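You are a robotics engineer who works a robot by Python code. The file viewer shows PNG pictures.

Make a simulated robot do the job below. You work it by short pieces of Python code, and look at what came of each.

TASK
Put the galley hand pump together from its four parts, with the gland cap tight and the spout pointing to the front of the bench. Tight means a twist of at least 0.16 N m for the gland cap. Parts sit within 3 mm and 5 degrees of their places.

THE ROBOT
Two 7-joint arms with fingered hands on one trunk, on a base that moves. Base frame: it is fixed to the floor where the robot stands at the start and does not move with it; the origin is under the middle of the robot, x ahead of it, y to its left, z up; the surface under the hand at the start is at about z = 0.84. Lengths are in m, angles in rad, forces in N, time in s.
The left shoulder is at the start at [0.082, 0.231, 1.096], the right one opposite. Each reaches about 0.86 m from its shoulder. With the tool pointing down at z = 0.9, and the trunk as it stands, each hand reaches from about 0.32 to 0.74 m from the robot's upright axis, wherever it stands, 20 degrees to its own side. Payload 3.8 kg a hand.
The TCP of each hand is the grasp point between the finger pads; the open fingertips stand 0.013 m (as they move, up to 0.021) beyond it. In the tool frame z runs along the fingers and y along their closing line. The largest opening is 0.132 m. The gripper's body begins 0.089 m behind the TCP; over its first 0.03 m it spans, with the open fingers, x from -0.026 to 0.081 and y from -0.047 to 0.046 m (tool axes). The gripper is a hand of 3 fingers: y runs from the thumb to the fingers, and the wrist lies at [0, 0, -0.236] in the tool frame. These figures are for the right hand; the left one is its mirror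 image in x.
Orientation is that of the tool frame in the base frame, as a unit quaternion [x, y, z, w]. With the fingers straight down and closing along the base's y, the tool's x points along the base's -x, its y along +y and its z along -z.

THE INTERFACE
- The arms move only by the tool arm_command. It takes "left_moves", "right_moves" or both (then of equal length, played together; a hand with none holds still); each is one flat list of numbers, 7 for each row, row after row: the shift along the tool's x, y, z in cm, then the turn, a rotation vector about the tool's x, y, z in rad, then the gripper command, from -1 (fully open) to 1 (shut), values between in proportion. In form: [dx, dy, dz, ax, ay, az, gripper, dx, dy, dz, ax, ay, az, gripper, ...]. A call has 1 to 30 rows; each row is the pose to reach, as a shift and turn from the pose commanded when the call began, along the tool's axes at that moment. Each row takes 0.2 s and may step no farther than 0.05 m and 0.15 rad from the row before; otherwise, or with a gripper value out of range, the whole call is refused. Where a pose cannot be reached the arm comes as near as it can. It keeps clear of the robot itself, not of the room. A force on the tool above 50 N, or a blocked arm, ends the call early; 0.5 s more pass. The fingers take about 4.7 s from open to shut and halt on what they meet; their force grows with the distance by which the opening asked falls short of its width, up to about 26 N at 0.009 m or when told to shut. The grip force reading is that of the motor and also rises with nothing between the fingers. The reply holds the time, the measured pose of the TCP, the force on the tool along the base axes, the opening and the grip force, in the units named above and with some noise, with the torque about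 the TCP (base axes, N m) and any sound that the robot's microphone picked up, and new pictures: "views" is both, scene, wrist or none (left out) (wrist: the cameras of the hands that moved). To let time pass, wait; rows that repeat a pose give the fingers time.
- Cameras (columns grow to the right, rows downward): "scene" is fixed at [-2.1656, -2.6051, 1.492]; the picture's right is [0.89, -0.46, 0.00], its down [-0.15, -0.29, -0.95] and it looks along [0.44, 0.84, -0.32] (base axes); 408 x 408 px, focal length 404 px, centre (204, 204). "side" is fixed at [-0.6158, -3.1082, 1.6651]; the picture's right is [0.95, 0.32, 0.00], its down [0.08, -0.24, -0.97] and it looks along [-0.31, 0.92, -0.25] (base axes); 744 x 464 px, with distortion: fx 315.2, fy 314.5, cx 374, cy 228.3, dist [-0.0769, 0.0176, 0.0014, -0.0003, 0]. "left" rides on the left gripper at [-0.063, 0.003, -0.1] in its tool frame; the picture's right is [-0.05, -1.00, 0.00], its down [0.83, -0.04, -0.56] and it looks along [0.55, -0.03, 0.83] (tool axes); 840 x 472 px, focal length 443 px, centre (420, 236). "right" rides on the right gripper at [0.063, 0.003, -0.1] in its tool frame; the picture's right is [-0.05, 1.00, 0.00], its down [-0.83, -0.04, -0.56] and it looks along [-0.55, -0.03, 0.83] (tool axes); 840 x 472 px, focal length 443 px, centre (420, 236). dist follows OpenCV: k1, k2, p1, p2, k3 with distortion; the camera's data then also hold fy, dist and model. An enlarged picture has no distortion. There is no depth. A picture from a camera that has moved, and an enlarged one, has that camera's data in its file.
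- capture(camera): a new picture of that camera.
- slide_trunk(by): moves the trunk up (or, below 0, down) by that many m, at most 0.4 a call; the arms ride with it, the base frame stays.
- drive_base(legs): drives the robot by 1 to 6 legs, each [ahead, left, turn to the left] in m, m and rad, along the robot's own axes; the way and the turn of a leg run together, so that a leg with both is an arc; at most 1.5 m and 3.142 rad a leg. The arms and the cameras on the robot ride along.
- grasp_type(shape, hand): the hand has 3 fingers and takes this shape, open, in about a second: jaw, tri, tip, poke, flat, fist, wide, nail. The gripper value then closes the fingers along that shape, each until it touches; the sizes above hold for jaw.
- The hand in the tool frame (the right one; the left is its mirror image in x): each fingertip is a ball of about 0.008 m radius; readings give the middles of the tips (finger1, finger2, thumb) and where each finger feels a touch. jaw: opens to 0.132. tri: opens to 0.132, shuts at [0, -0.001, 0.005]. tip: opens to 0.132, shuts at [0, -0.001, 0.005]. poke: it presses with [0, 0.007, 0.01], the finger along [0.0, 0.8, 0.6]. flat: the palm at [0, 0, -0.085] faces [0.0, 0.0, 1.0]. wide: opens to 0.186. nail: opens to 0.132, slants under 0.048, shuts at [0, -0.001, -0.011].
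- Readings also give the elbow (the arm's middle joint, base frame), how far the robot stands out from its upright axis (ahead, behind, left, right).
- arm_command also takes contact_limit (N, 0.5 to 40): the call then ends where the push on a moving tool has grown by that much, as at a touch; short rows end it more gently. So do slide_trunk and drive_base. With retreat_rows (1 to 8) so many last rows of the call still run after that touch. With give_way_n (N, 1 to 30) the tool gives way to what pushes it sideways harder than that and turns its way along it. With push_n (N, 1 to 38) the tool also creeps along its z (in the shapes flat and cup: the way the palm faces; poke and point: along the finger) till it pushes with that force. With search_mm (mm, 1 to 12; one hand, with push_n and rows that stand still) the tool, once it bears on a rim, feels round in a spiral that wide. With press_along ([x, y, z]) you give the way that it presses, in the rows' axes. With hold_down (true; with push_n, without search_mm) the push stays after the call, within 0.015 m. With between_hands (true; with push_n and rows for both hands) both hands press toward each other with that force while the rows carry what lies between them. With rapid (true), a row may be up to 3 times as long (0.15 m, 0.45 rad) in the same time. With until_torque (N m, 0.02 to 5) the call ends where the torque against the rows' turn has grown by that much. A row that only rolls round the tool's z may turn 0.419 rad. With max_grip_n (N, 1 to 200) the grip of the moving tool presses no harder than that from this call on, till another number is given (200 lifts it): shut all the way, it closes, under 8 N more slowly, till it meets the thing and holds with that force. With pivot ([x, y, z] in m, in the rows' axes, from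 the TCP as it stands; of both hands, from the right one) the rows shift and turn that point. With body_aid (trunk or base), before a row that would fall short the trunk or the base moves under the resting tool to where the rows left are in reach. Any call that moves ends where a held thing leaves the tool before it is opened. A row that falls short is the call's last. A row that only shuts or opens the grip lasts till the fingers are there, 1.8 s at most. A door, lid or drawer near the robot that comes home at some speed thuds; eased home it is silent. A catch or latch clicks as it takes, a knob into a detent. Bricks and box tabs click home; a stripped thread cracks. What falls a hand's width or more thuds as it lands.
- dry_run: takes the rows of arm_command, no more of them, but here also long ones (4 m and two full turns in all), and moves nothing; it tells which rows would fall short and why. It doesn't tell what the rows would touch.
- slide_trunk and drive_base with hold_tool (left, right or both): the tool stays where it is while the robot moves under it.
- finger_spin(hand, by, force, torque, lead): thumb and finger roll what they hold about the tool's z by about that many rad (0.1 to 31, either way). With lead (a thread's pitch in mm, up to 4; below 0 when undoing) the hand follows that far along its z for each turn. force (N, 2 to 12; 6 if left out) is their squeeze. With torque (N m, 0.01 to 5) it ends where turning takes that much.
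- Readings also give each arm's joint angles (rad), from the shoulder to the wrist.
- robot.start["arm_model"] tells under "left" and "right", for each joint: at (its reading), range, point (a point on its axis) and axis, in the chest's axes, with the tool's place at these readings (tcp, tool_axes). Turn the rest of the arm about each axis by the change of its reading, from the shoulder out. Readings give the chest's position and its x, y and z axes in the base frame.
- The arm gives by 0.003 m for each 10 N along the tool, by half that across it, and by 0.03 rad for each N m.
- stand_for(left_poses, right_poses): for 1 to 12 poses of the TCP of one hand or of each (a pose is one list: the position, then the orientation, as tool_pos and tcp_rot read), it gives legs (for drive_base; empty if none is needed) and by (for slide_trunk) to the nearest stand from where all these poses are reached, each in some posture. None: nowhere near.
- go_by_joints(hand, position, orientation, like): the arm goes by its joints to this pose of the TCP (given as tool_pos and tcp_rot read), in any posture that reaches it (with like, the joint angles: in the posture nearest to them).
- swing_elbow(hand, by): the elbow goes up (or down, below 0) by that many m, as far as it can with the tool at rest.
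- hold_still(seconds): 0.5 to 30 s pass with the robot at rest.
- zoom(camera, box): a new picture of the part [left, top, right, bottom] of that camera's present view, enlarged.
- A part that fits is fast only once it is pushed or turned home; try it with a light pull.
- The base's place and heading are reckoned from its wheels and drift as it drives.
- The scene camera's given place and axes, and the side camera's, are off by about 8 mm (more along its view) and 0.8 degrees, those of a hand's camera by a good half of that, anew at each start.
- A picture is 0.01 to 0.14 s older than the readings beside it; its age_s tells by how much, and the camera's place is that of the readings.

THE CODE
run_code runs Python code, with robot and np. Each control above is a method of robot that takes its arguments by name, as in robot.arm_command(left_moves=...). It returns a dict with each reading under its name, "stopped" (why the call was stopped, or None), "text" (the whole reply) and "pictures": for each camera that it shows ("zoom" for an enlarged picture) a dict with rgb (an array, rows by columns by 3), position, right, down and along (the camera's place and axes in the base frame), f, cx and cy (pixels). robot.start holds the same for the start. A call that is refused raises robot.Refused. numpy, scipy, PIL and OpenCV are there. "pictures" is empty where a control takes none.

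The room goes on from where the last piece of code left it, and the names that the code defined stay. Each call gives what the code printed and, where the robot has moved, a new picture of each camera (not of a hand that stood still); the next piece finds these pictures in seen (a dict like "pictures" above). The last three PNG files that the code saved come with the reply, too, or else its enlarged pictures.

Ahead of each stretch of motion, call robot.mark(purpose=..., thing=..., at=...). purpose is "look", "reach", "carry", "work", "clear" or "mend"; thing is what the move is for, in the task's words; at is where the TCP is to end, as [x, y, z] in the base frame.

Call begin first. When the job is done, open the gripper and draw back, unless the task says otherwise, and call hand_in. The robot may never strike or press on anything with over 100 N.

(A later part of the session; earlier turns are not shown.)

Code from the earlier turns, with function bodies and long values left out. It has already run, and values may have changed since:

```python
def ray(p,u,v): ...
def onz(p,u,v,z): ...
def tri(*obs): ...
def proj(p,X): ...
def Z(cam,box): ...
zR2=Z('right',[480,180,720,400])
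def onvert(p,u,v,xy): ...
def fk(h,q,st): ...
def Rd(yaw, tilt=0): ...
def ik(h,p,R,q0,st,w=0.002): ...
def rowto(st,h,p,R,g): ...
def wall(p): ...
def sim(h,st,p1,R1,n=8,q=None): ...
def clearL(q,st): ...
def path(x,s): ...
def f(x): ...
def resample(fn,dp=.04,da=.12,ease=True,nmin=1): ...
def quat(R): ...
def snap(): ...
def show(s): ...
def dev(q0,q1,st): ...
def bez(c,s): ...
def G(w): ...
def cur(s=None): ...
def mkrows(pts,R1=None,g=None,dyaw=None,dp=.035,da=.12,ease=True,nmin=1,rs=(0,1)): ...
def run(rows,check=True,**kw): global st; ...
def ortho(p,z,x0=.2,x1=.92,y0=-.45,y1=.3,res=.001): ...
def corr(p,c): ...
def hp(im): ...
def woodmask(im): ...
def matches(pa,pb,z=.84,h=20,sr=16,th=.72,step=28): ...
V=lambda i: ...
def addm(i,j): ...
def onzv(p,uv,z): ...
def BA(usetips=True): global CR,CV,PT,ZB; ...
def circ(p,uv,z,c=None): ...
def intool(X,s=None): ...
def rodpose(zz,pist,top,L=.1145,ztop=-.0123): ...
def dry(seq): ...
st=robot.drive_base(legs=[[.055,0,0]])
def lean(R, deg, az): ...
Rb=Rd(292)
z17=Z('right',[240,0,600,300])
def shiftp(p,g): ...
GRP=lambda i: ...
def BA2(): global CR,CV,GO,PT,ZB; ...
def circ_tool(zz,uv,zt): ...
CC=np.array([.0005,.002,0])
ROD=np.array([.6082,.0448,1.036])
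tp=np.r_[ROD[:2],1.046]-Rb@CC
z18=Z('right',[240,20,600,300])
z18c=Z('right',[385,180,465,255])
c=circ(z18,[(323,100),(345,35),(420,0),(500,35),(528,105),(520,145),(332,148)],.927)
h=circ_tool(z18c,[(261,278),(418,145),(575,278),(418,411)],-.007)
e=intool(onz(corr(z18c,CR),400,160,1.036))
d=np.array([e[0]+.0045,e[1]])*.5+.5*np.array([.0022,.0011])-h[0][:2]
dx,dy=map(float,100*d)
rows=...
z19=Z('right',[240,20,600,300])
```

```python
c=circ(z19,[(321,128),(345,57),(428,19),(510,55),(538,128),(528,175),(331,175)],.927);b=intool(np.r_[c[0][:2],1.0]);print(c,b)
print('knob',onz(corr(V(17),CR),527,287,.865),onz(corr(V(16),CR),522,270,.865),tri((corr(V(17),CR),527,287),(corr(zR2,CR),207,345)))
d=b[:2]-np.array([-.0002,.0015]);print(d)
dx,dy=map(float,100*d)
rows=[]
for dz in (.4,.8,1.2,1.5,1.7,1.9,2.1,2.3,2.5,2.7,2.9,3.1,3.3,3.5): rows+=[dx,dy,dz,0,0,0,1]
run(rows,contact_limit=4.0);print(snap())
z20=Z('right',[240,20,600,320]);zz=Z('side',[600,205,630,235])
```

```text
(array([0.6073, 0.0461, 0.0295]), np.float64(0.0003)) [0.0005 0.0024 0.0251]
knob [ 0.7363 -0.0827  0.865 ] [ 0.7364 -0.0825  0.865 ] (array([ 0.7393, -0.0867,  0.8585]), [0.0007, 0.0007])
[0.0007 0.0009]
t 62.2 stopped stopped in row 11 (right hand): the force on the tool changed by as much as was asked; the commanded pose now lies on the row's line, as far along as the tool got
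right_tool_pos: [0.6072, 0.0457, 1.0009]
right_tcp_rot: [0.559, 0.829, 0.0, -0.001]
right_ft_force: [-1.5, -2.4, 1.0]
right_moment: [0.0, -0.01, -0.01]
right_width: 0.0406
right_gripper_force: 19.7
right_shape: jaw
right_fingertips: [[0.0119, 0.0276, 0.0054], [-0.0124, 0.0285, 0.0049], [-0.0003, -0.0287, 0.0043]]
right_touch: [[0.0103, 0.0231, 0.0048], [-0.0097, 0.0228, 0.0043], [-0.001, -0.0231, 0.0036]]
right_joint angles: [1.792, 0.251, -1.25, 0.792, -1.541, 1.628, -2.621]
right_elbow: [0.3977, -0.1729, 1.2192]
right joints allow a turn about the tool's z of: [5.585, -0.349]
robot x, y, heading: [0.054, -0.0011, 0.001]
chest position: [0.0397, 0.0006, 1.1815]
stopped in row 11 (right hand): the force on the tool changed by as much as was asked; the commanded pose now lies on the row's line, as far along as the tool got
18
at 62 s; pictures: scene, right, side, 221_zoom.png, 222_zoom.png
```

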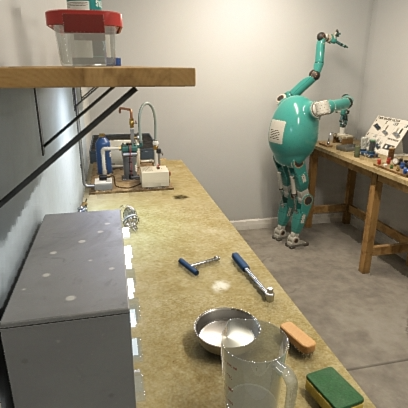

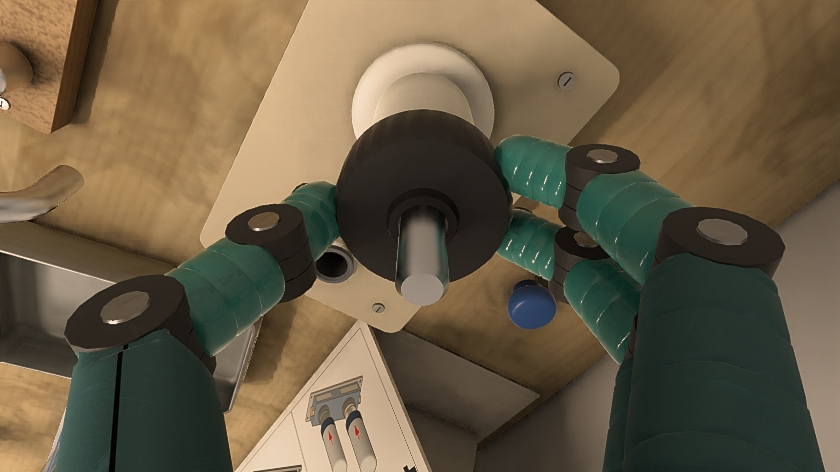

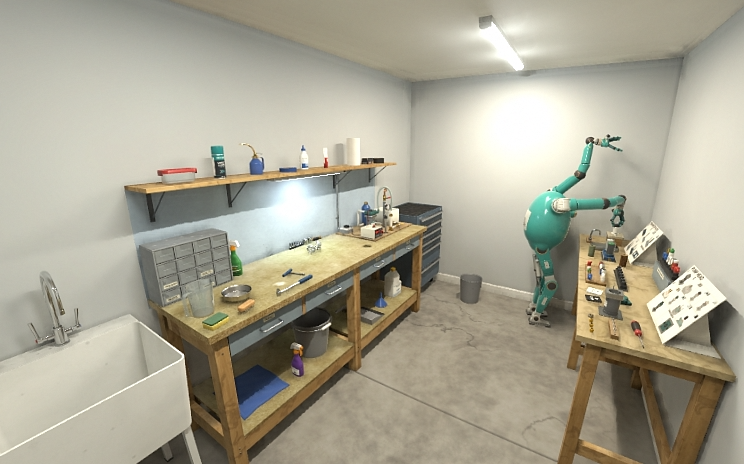

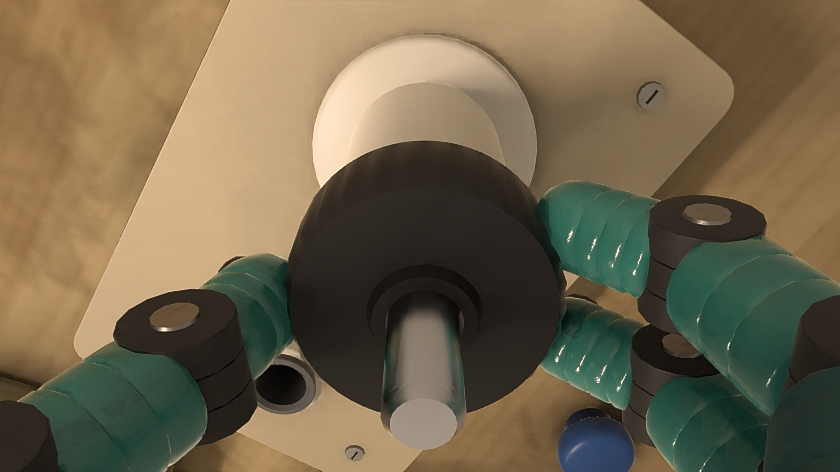

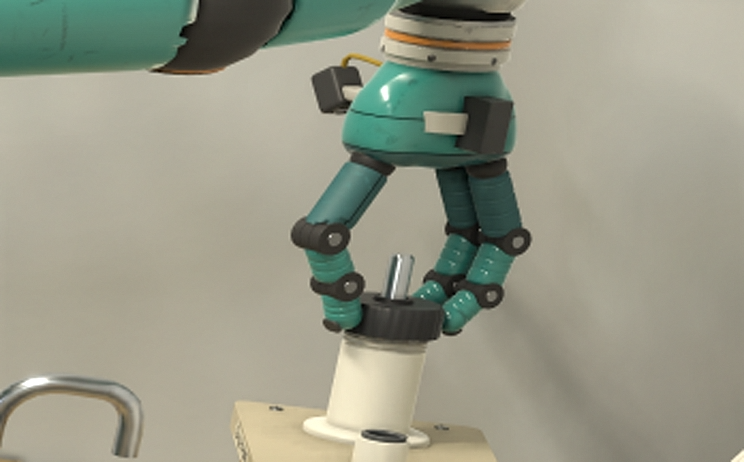

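```python
p,R=cur()
robot.mark(purpose='work',thing='gland cap',at=[float(p[0]),float(p[1]),.996])
rows=[-.03,-.05,0,0,0,0,1]*3
for a in np.arange(.1,2.4,.15): rows+=[-.03,-.05,0,0,0,float(a),1]
run(rows,push_n=4,until_torque=.22,pivot=[0,.0012,0]);print(snap())
z21=Z('right',[240,20,600,320]);zz=Z('side',[600,205,630,235])
```

```text
t 66.5 stopped None
right_tool_pos: [0.6081, 0.047, 1.0008]
right_tcp_rot: [0.98, -0.199, 0.002, 0.002]
right_ft_force: [0.3, -1.4, 4.2]
right_moment: [-0.06, -0.02, 0.03]
right_width: 0.0406
right_gripper_force: 20.2
right_shape: jaw
right_fingertips: [[0.0119, 0.0276, 0.0054], [-0.0124, 0.0285, 0.0049], [-0.0003, -0.0287, 0.0043]]
right_touch: [[0.0103, 0.0234, 0.0059], [-0.0094, 0.0233, 0.0057], [-0.0003, -0.0229, 0.0039]]
right_joint angles: [1.805, 0.246, -1.283, 0.78, -1.517, 1.613, -0.269]
right_elbow: [0.4008, -0.1687, 1.2203]
right joints allow a turn about the tool's z of: [3.316, -2.618]
robot x, y, heading: [0.054, -0.0011, 0.001]
chest position: [0.0399, 0.001, 1.1816]
19
at 66 s; pictures: scene, right, side, 227_zoom.png, 228_zoom.png
```

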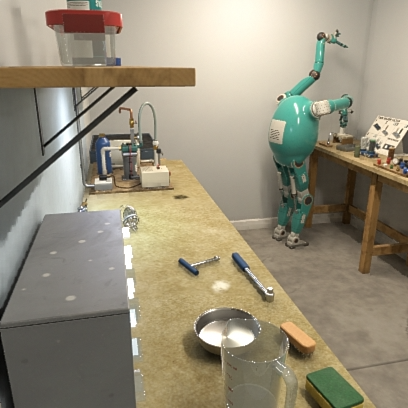

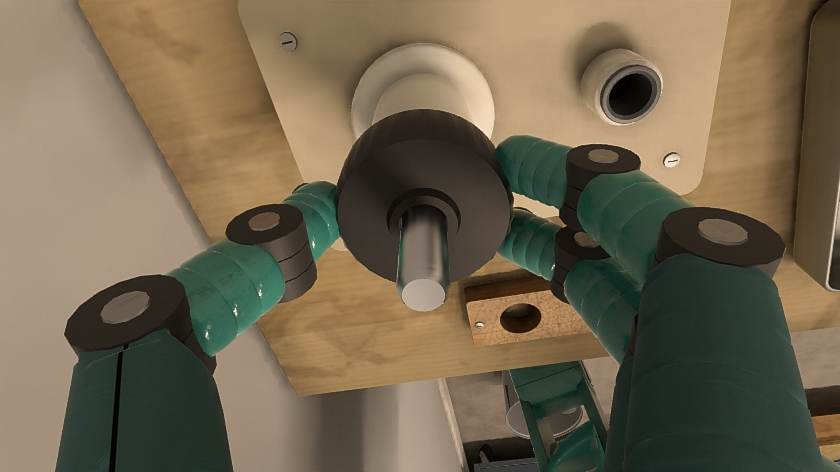

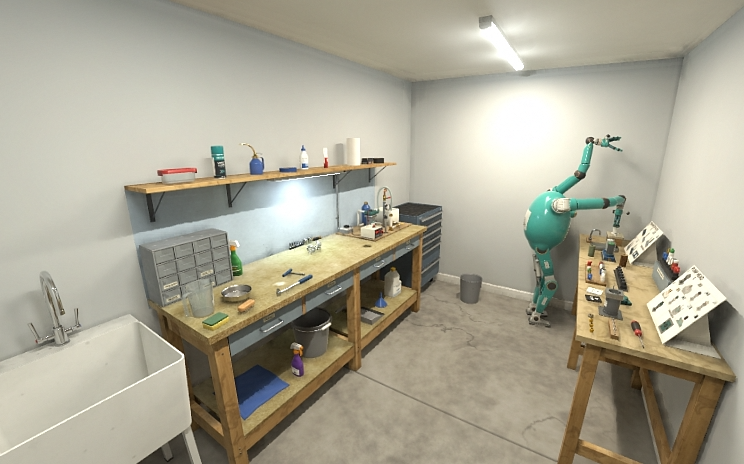

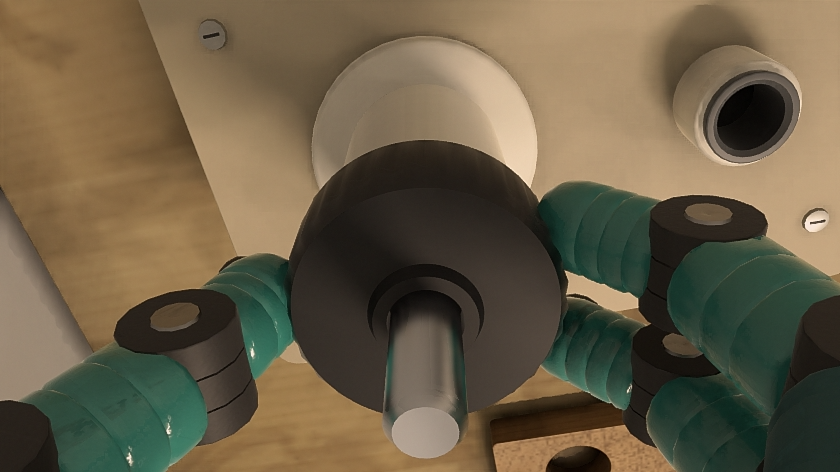

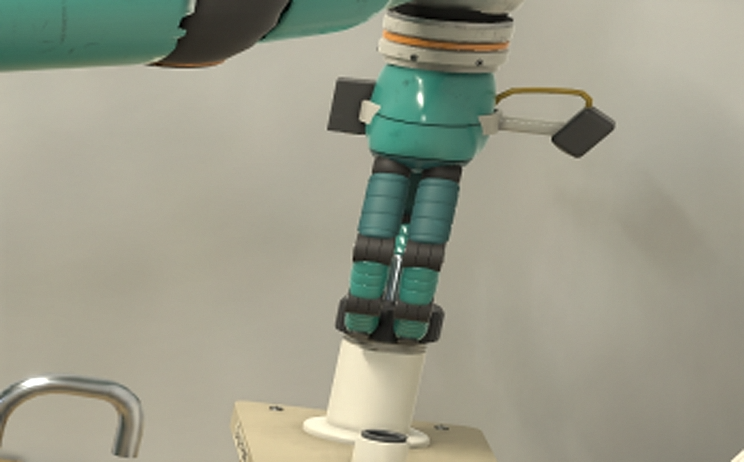

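```python
z21b=Z('right',[560,30,720,180])
rows=[]
for a in np.linspace(0,3.1,31)[1:]: rows+=[0,0,0,0,0,float(a),1]
run(rows,push_n=4,until_torque=.22,pivot=[0,.0012,0]);print(snap())
z22=Z('right',[240,20,600,320]);zz=Z('side',[600,205,630,235])
```

```text
t 72.9 stopped None
right_tool_pos: [0.6069, 0.0439, 0.9978]
right_tcp_rot: [0.174, 0.985, 0.001, 0.001]
right_ft_force: [1.8, -1.4, 2.1]
right_moment: [0.02, 0.01, 0.06]
right_width: 0.0406
right_gripper_force: 20.1
right_shape: jaw
right_fingertips: [[0.0119, 0.0276, 0.0054], [-0.0124, 0.0285, 0.0049], [-0.0003, -0.0287, 0.0043]]
right_touch: [[0.0097, 0.0234, 0.0046], [-0.0083, 0.0225, 0.0044], [0.0, -0.0223, 0.0038]]
right_joint angles: [1.82, 0.269, -1.344, 0.805, -1.452, 1.578, 2.829]
right_elbow: [0.4001, -0.17, 1.2284]
right joints allow a turn about the tool's z of: [0.175, -5.76]
robot x, y, heading: [0.054, -0.0011, 0.001]
chest position: [0.0398, 0.0009, 1.1815]
20
at 73 s; pictures: scene, right, side, 230_zoom.png, 234_zoom.png, 235_zoom.png
```

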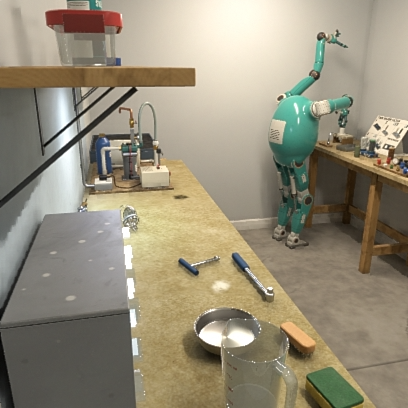

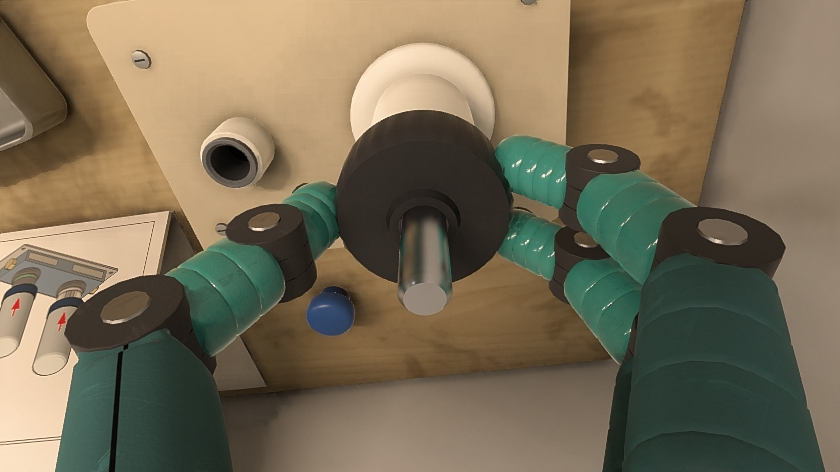

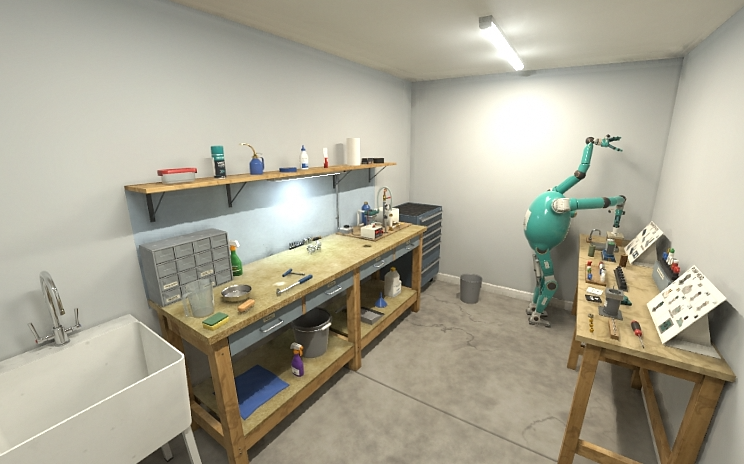

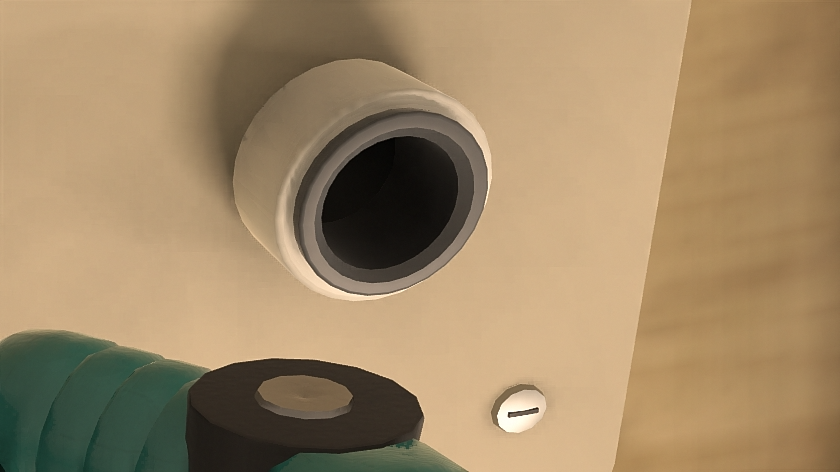

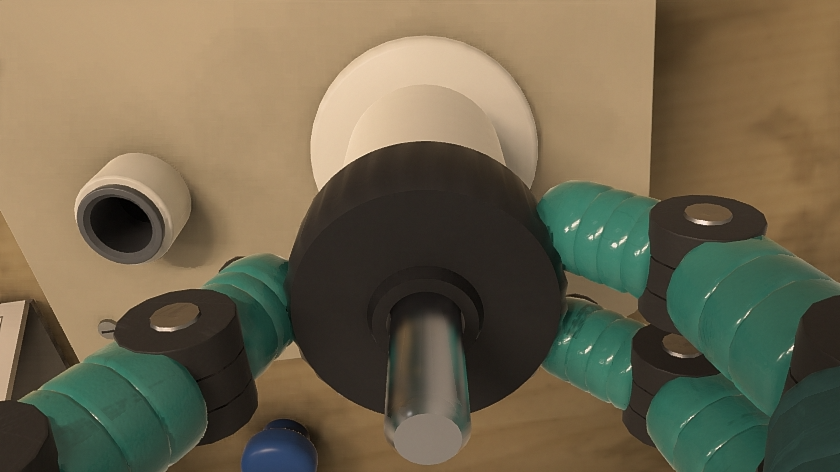

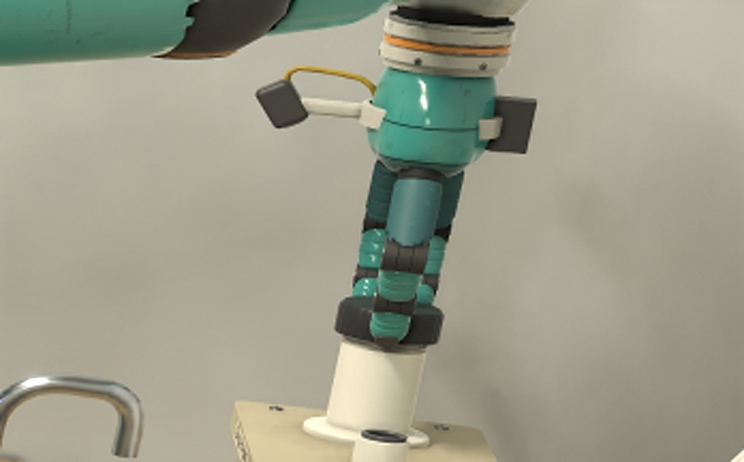

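```python
z22k=Z('right',[280,275,385,345])
robot.mark(purpose='work',thing='gland cap',at=[.607,.045,.996])
go=G(.056)
rows=[0,0,0,0,0,0,go]
A=np.r_[.15,np.arange(.45,4.1,.4),4.2]
for a in A: rows+=[0,0,0,0,0,-float(a),go]
rows+=[0,0,0,0,0,-4.2,go]
rows+=[0,0,0,0,0,-4.2,1]*3
run(rows,check=False,pivot=[0,.0012,0])
z23=Z('right',[240,20,600,320])
```

```text
t 78.3 stopped None
right_tool_pos: [0.606, 0.0459, 0.9955]
right_tcp_rot: [0.938, 0.346, 0.002, 0.002]
right_ft_force: [-0.7, 0.1, 0.4]
right_mean force: [0.18, -0.21, -0.05]
right_moment: [-0.01, -0.01, 0.04]
right_width: 0.0406
right_gripper_force: 20.1
right_shape: jaw
right_fingertips: [[0.0124, 0.0294, 0.0051], [-0.0116, 0.0292, 0.0049], [-0.0004, -0.0283, 0.0036]]
right_touch: [[0.0084, 0.0234, 0.005], [-0.0096, 0.0242, 0.0052], [0.0, -0.0217, 0.0032]]
right_joint angles: [1.801, 0.255, -1.297, 0.805, -1.508, 1.6, -1.363]
right_elbow: [0.3987, -0.1688, 1.2182]
right joints allow a turn about the tool's z of: [4.363, -1.571]
robot x, y, heading: [0.054, -0.0011, 0.001]
chest position: [0.04, 0.001, 1.1815]
at 78 s; pictures: scene, right, side, 237_zoom.png, 239_zoom.png
```

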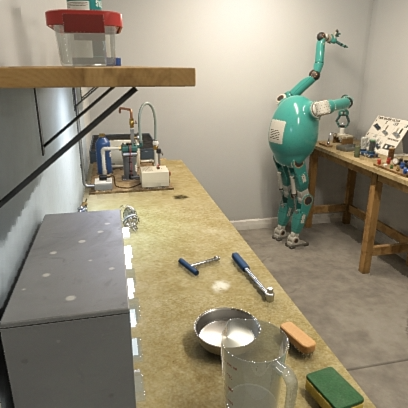

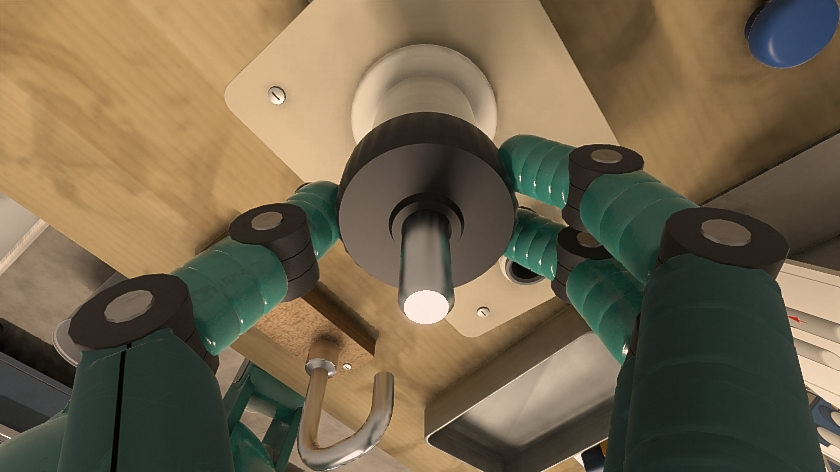

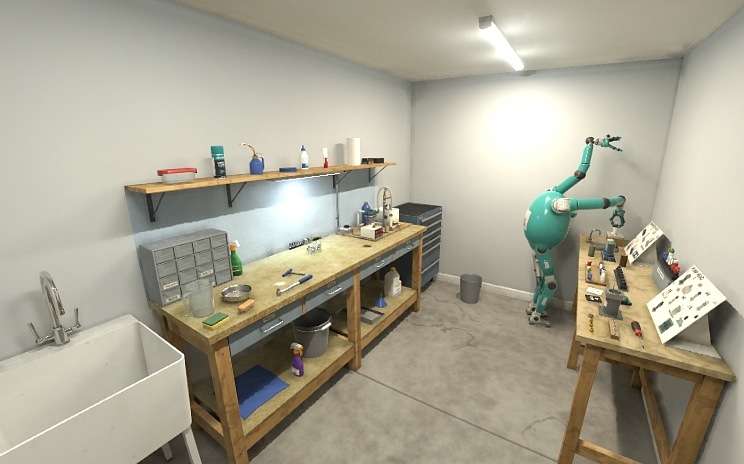

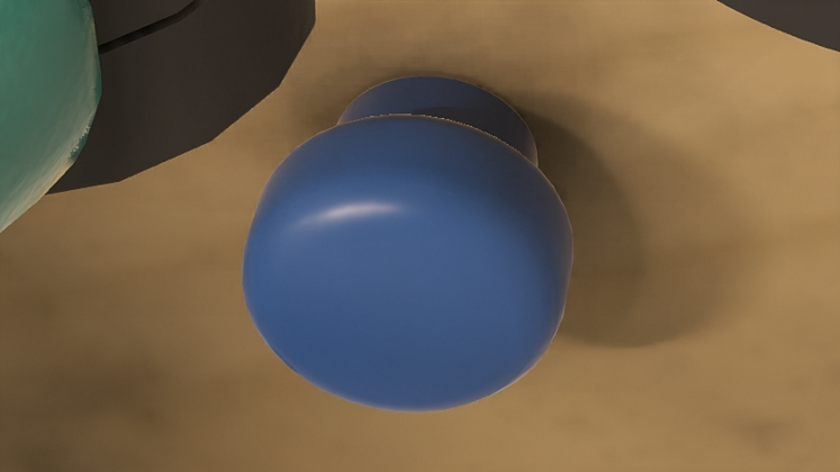

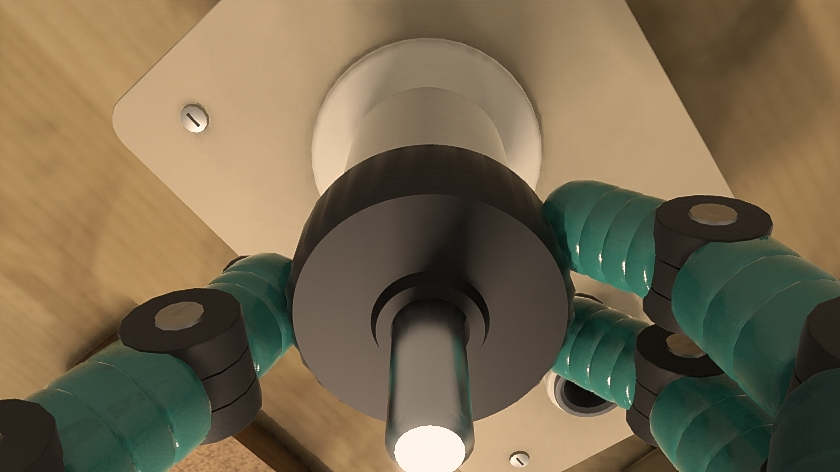

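```python
print(snap());z23k=Z('right',[710,0,840,90]);z23s=Z('right',[270,325,430,472])
rows=[]
for a in np.linspace(0,2.2,31)[1:]: rows+=[0,0,0,0,0,float(a),1]
run(rows,push_n=3,until_torque=.22,pivot=[0,.0018,0]);print(snap())
z24=Z('right',[240,20,600,340]);zz=Z('side',[600,205,630,235])
```

```text
21
t 84.7 stopped None
right_tool_pos: [0.6099, 0.047, 0.9937]
right_tcp_rot: [0.735, -0.679, 0.001, 0.001]
right_ft_force: [3.4, 2.7, 2.6]
right_moment: [0.01, 0.02, 0.03]
right_width: 0.041
right_gripper_force: 19.3
right_shape: jaw
right_fingertips: [[0.0115, 0.0278, 0.0047], [-0.011, 0.0274, 0.0051], [-0.0006, -0.0287, 0.0043]]
right_touch: [[0.0089, 0.0241, 0.0047], [-0.01, 0.0233, 0.0051], [-0.0005, -0.0227, 0.0032]]
right_joint angles: [1.815, 0.25, -1.337, 0.775, -1.463, 1.583, 0.815]
right_elbow: [0.3984, -0.1678, 1.2242]
right joints allow a turn about the tool's z of: [2.094, -3.84]
robot x, y, heading: [0.054, -0.0011, 0.001]
chest position: [0.0401, 0.0012, 1.1816]
22
at 85 s; pictures: scene, right, side, 243_zoom.png, 247_zoom.png, 248_zoom.png
```

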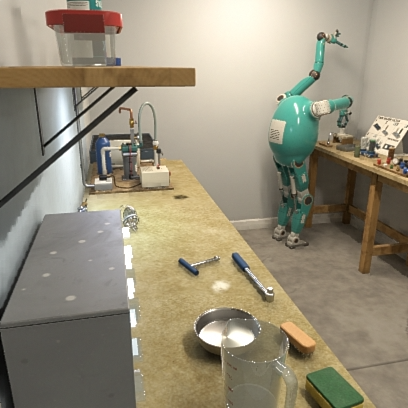

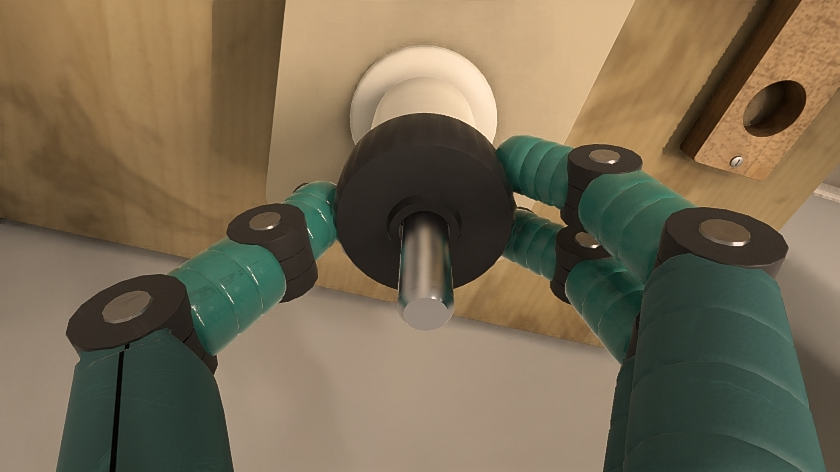

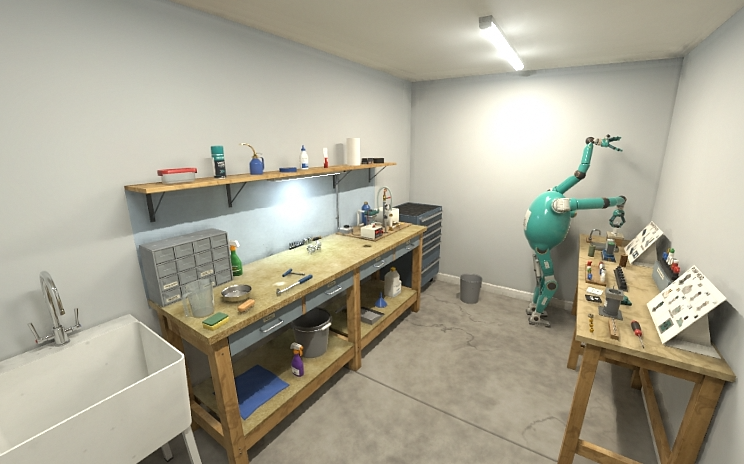

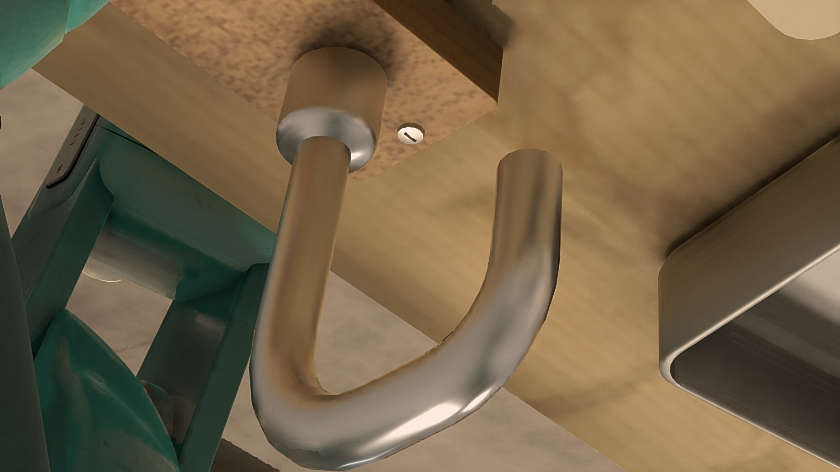

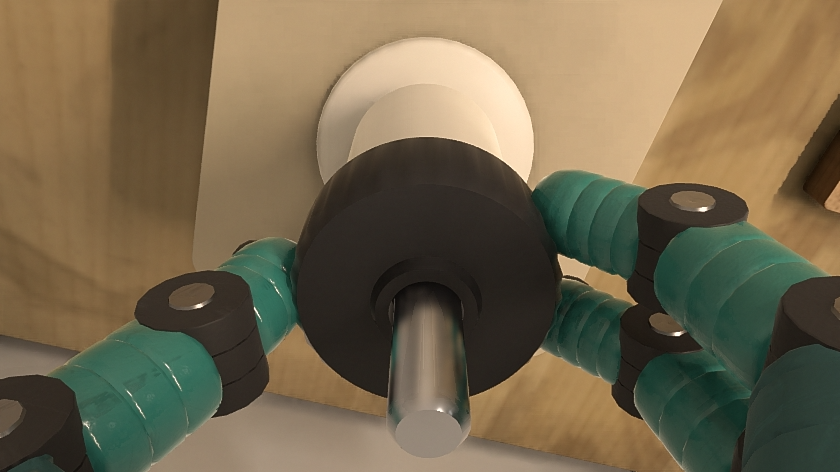

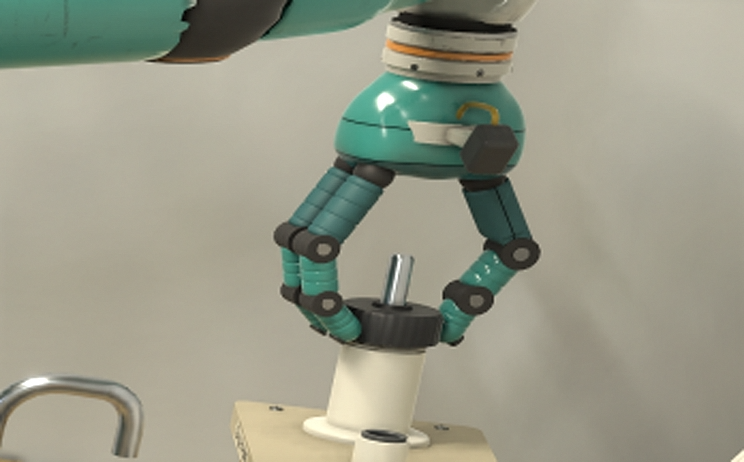

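```python
p,R=cur();d=R.T@np.array([.05,.04,0]);print(d)
rows=[]
for a in np.linspace(0,2.03,31)[1:]: rows+=[float(d[0]),float(d[1]),0,0,0,float(a),1]
run(rows,push_n=3,until_torque=.22,pivot=[0,.001,0]);print(snap())
z24=Z('right',[240,20,600,340]);zz=Z('side',[600,205,630,235])
```

```text
[-0.0359 -0.053  -0.0001]
t 91.0 stopped None
right_tool_pos: [0.6076, 0.0447, 0.9935]
right_tcp_rot: [0.19, 0.982, 0.0, -0.002]
right_ft_force: [-0.8, -2.2, 3.4]
right_moment: [0.04, 0.01, 0.06]
right_width: 0.041
right_gripper_force: 20.0
right_shape: jaw
right_fingertips: [[0.012, 0.0292, 0.0052], [-0.011, 0.0274, 0.0051], [-0.0006, -0.0287, 0.0043]]
right_touch: [[0.0081, 0.0243, 0.0048], [-0.0107, 0.0234, 0.0055], [0.0004, -0.0226, 0.0039]]
right_joint angles: [1.833, 0.262, -1.395, 0.791, -1.408, 1.557, 2.848]
right_elbow: [0.3975, -0.1712, 1.2293]
right joints allow a turn about the tool's z of: [0.175, -5.76]
robot x, y, heading: [0.054, -0.0011, 0.001]
chest position: [0.0395, 0.0001, 1.182]
23
at 91 s; pictures: scene, right, side, 253_zoom.png, 254_zoom.png
```

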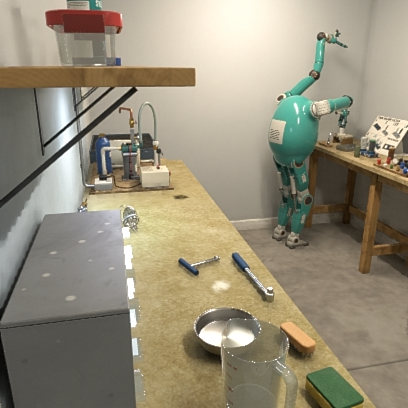

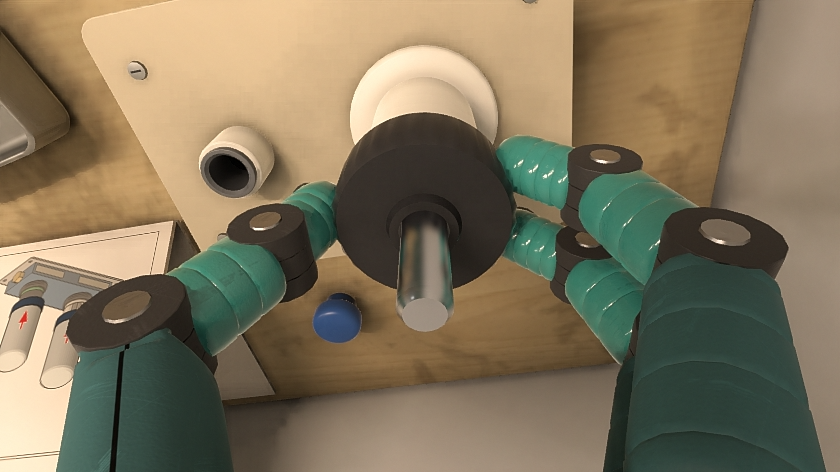

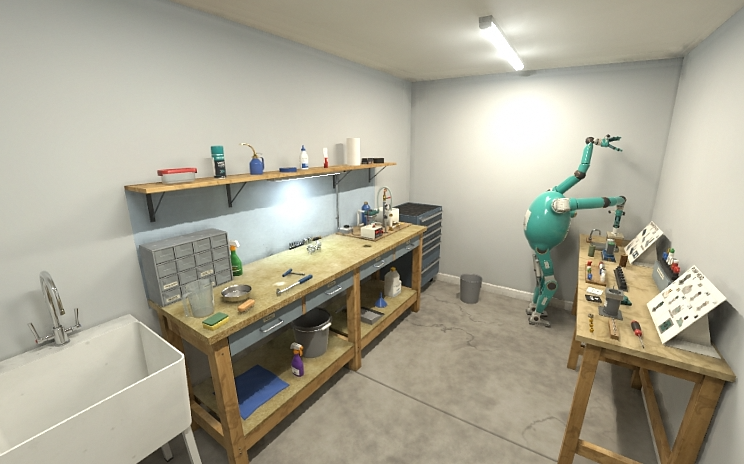

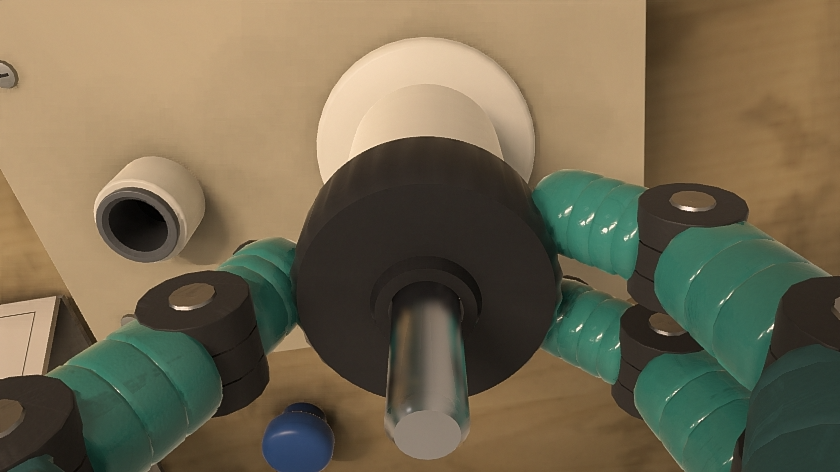

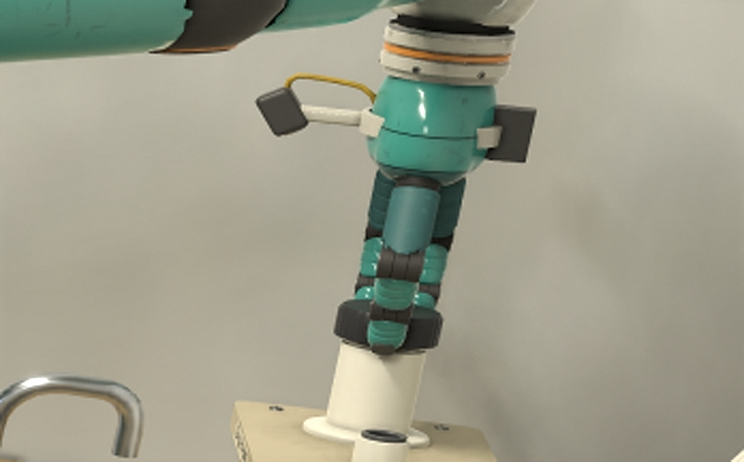

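```python
robot.mark(purpose='work',thing='gland cap',at=[.607,.045,.993])
p,R=cur();d=R.T@np.array([-.01,-.03,.13]);d=list(map(float,d))
rows=d+[0,0,0,go]
for a in np.r_[.15,np.arange(.45,4.5,.4),4.6,4.6]: rows+=d+[0,0,-float(a),go]
rows+=(d+[0,0,-4.6,1])*3
run(rows,check=False,pivot=[0,.001,0])
assert st['stopped'] is None and abs(st['right_width']-.041)<.002
rows=[]
for a in np.linspace(0,2.2,31)[1:]: rows+=[0,0,0,0,0,float(a),1]
run(rows,push_n=3,until_torque=.22,pivot=[0,.0012,0]);print(snap())
z24=Z('right',[240,20,600,340]);zz=Z('side',[600,205,630,235])
```

```text
t 95.7 stopped None
right_tool_pos: [0.6069, 0.0469, 0.9939]
right_tcp_rot: [0.859, 0.512, 0.002, 0.0]
right_ft_force: [-1.5, 0.4, -0.2]
right_mean force: [-0.53, 0.06, 0.1]
right_moment: [-0.02, -0.03, -0.02]
right_width: 0.0405
right_gripper_force: 20.2
right_shape: jaw
right_fingertips: [[0.0123, 0.0274, 0.0056], [-0.011, 0.0274, 0.0051], [-0.0006, -0.0287, 0.0043]]
right_touch: [[0.0093, 0.022, 0.0053], [-0.0085, 0.0245, 0.005], [-0.0009, -0.024, 0.0036]]
right_joint angles: [1.801, 0.255, -1.309, 0.794, -1.492, 1.588, -1.74]
right_elbow: [0.3989, -0.1712, 1.2206]
right joints allow a turn about the tool's z of: [4.712, -1.222]
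robot x, y, heading: [0.054, -0.0011, 0.001]
chest position: [0.0397, 0.0005, 1.1819]
t 102.1 stopped None
right_tool_pos: [0.6087, 0.0449, 0.9929]
right_tcp_rot: [0.846, -0.533, -0.001, 0.002]
right_ft_force: [-3.1, -1.3, 3.5]
right_moment: [-0.02, 0.05, 0.04]
right_width: 0.0413
right_gripper_force: 19.8
right_shape: jaw
right_fingertips: [[0.0123, 0.0274, 0.0056], [-0.0123, 0.0284, 0.0045], [-0.0006, -0.0287, 0.0043]]
right_touch: [[0.0102, 0.0228, 0.0045], [-0.0083, 0.0241, 0.0045], [-0.0007, -0.0228, 0.0033]]
right_joint angles: [1.819, 0.243, -1.356, 0.757, -1.447, 1.574, 0.436]
right_elbow: [0.3994, -0.1634, 1.2214]
right joints allow a turn about the tool's z of: [2.618, -3.316]
robot x, y, heading: [0.054, -0.0011, 0.001]
chest position: [0.0391, 0.0003, 1.182]
24
at 102 s; pictures: scene, right, side, 260_zoom.png, 261_zoom.png
```

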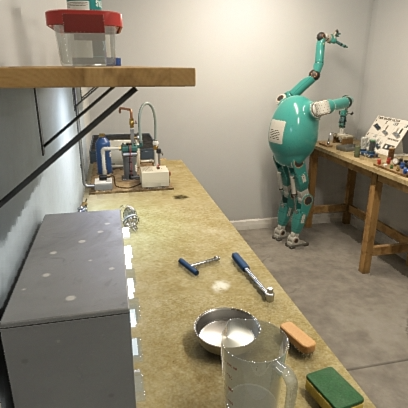

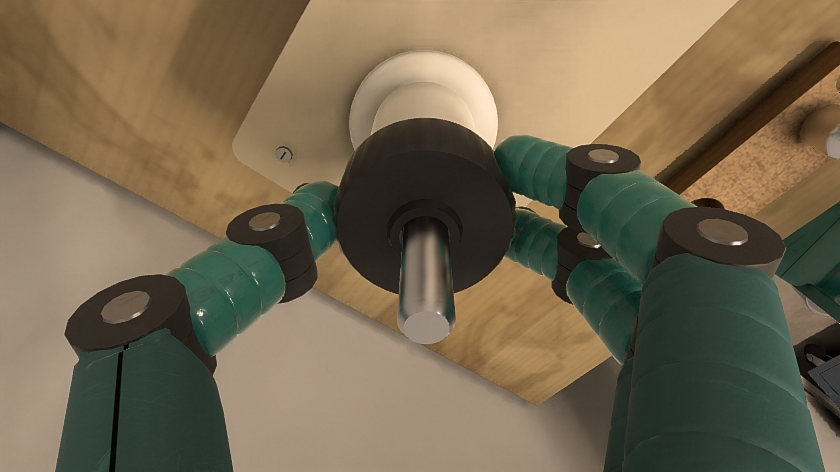

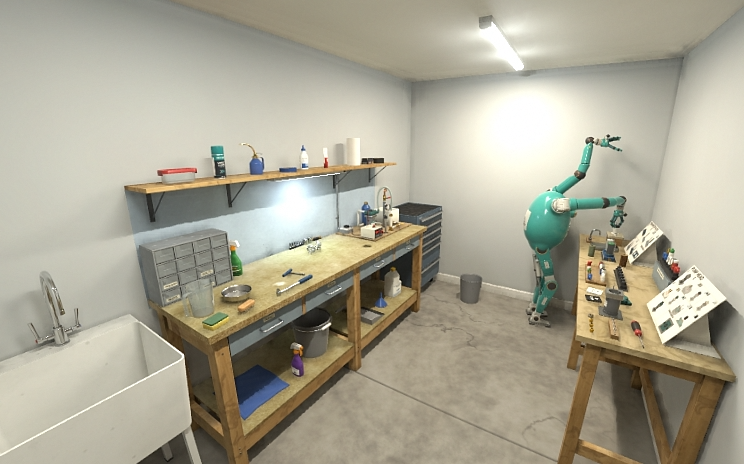

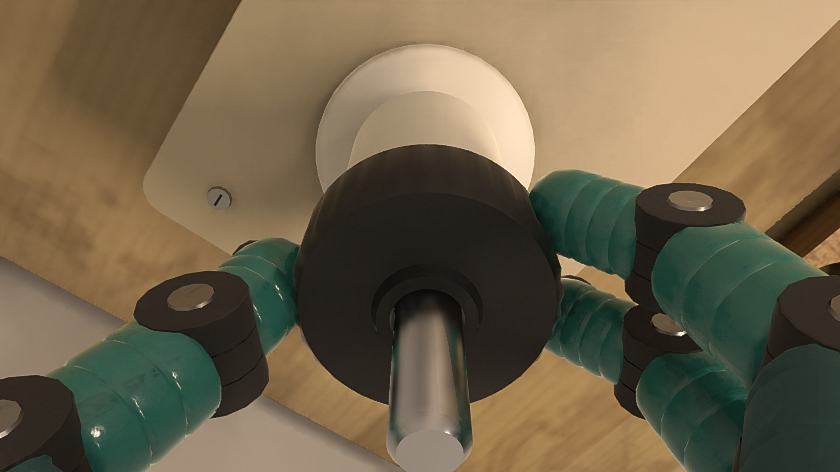

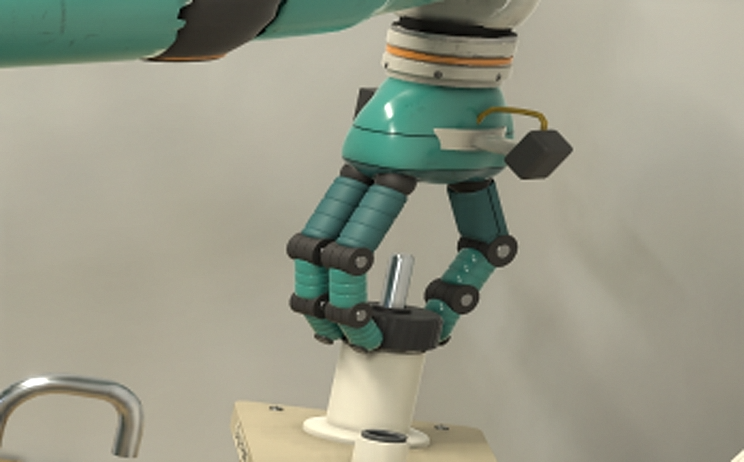

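```python
p,R=cur();d=R.T@np.array([-.04,-.02,0]);print(d)
rows=[]
for a in np.linspace(0,2.2,31)[1:]: rows+=[float(d[0]),float(d[1]),0,0,0,float(a),1]
run(rows,push_n=3,until_torque=.22,pivot=[-.001,.0012,0]);print(snap())
z24=Z('right',[240,20,600,360]);zz=Z('side',[600,205,630,235])
```

```text
[0.0008 0.0447 0.0002]
t 108.5 stopped None
right_tool_pos: [0.6055, 0.0449, 0.9902]
right_tcp_rot: [0.092, 0.996, -0.001, 0.001]
right_ft_force: [-1.0, -2.3, 2.7]
right_moment: [0.1, 0.01, 0.04]
right_width: 0.0413
right_gripper_force: 20.0
right_shape: jaw
right_fingertips: [[0.0123, 0.0274, 0.0056], [-0.0118, 0.0277, 0.0047], [-0.0006, -0.0287, 0.0043]]
right_touch: [[0.0096, 0.0232, 0.0044], [-0.0088, 0.0238, 0.0051], [-0.0019, -0.0225, 0.0044]]
right_joint angles: [1.84, 0.265, -1.424, 0.799, -1.382, 1.538, 2.656]
right_elbow: [0.4005, -0.1692, 1.2339]
right joints allow a turn about the tool's z of: [0.349, -5.585]
robot x, y, heading: [0.054, -0.0011, 0.001]
chest position: [0.0394, -0.0001, 1.182]
25
at 108 s; pictures: scene, right, side, 266_zoom.png, 267_zoom.png
```

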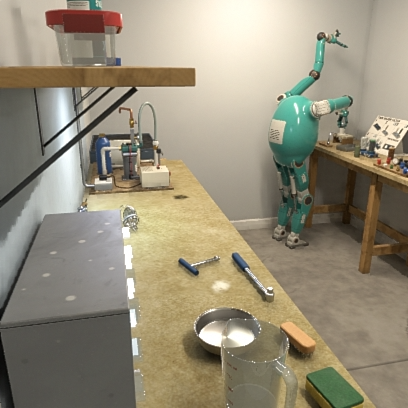

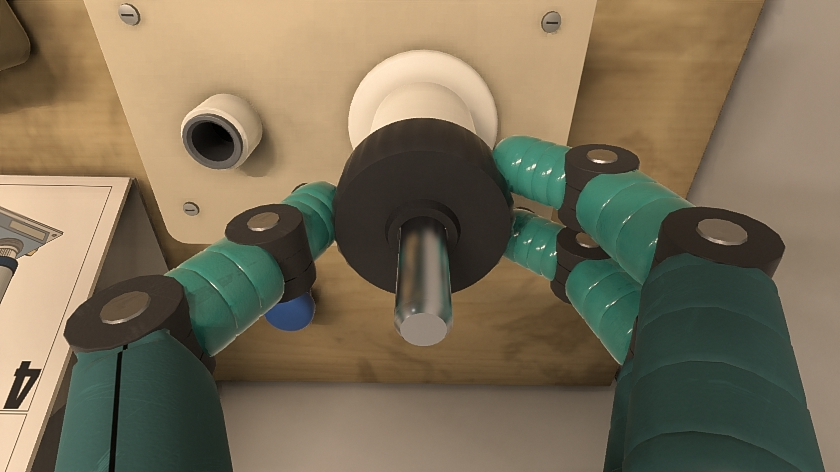

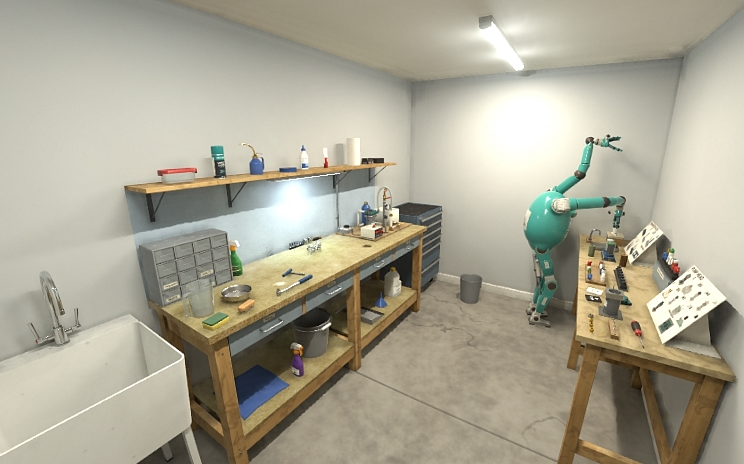

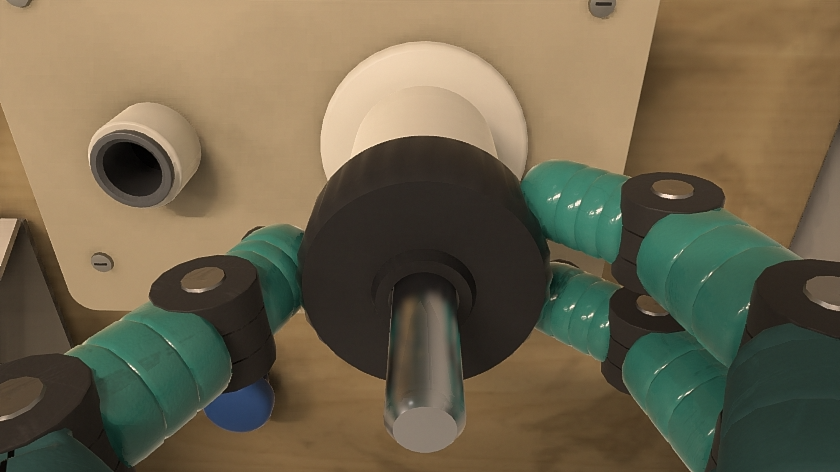

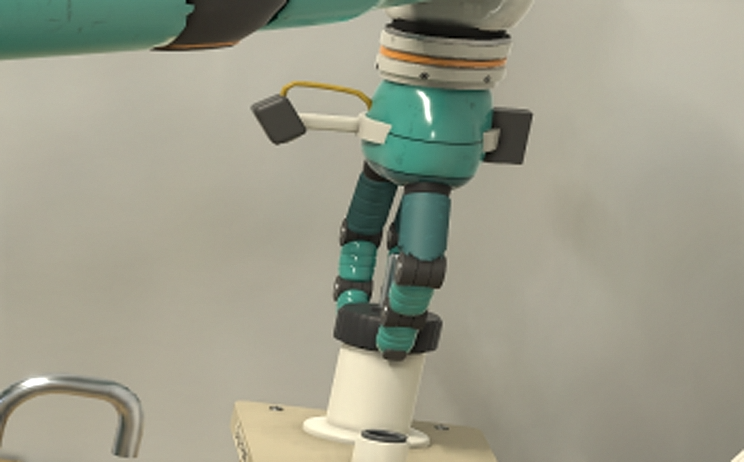

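```python
robot.mark(purpose='work',thing='gland cap',at=[.607,.045,.991])
p,R=cur();d=R.T@np.array([-.01,-.03,.15]);d=list(map(float,d))
rows=d+[0,0,0,go]
for a in np.r_[.15,np.arange(.45,5.3,.4),5.4,5.4]: rows+=d+[0,0,-float(a),go]
rows+=(d+[0,0,-5.4,1])*3
run(rows,check=False,pivot=[-.001,.0012,0])
assert st['stopped'] is None and abs(st['right_width']-.041)<.002
rows=[]
for a in np.linspace(0,2.2,31)[1:]: rows+=[0,0,0,0,0,float(a),1]
run(rows,push_n=3,until_torque=.22,pivot=[-.001,.0012,0]);print(snap())
z24=Z('right',[240,20,600,360]);zz=Z('side',[600,205,630,235])
```

```text
t 113.5 stopped None
right_tool_pos: [0.6065, 0.045, 0.9924]
right_tcp_rot: [0.508, 0.861, 0.0, 0.003]
right_ft_force: [-1.1, -0.4, -0.3]
right_mean force: [-0.41, -0.5, 0.24]
right_moment: [0.02, -0.06, 0.05]
right_width: 0.0412
right_gripper_force: 20.0
right_shape: jaw
right_fingertips: [[0.0123, 0.0274, 0.0056], [-0.0118, 0.0277, 0.0047], [-0.0006, -0.0287, 0.0043]]
right_touch: [[0.009, 0.0233, 0.005], [-0.0093, 0.0224, 0.0048], [0.0009, -0.0229, 0.004]]
right_joint angles: [1.799, 0.255, -1.312, 0.803, -1.496, 1.588, -2.735]
right_elbow: [0.4, -0.1709, 1.2227]
right joints allow a turn about the tool's z of: [5.76, -0.175]
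robot x, y, heading: [0.054, -0.0011, 0.001]
chest position: [0.0398, 0.0003, 1.182]
t 119.9 stopped None
right_tool_pos: [0.6092, 0.0462, 0.9901]
right_tcp_rot: [0.998, -0.064, -0.001, 0.003]
right_ft_force: [-1.5, -3.3, 2.0]
right_moment: [-0.07, 0.03, 0.05]
right_width: 0.0409
right_gripper_force: 19.2
right_shape: jaw
right_fingertips: [[0.0123, 0.0274, 0.0056], [-0.0118, 0.0277, 0.0047], [-0.0006, -0.0287, 0.0043]]
right_touch: [[0.0095, 0.0228, 0.0048], [-0.0096, 0.0229, 0.0051], [0.0005, -0.0233, 0.0037]]
right_joint angles: [1.817, 0.239, -1.356, 0.759, -1.452, 1.576, -0.559]
right_elbow: [0.3977, -0.1644, 1.2227]
right joints allow a turn about the tool's z of: [3.491, -2.443]
robot x, y, heading: [0.054, -0.0011, 0.001]
chest position: [0.0395, 0.0001, 1.182]
26
at 120 s; pictures: scene, right, side, 273_zoom.png, 274_zoom.png
```

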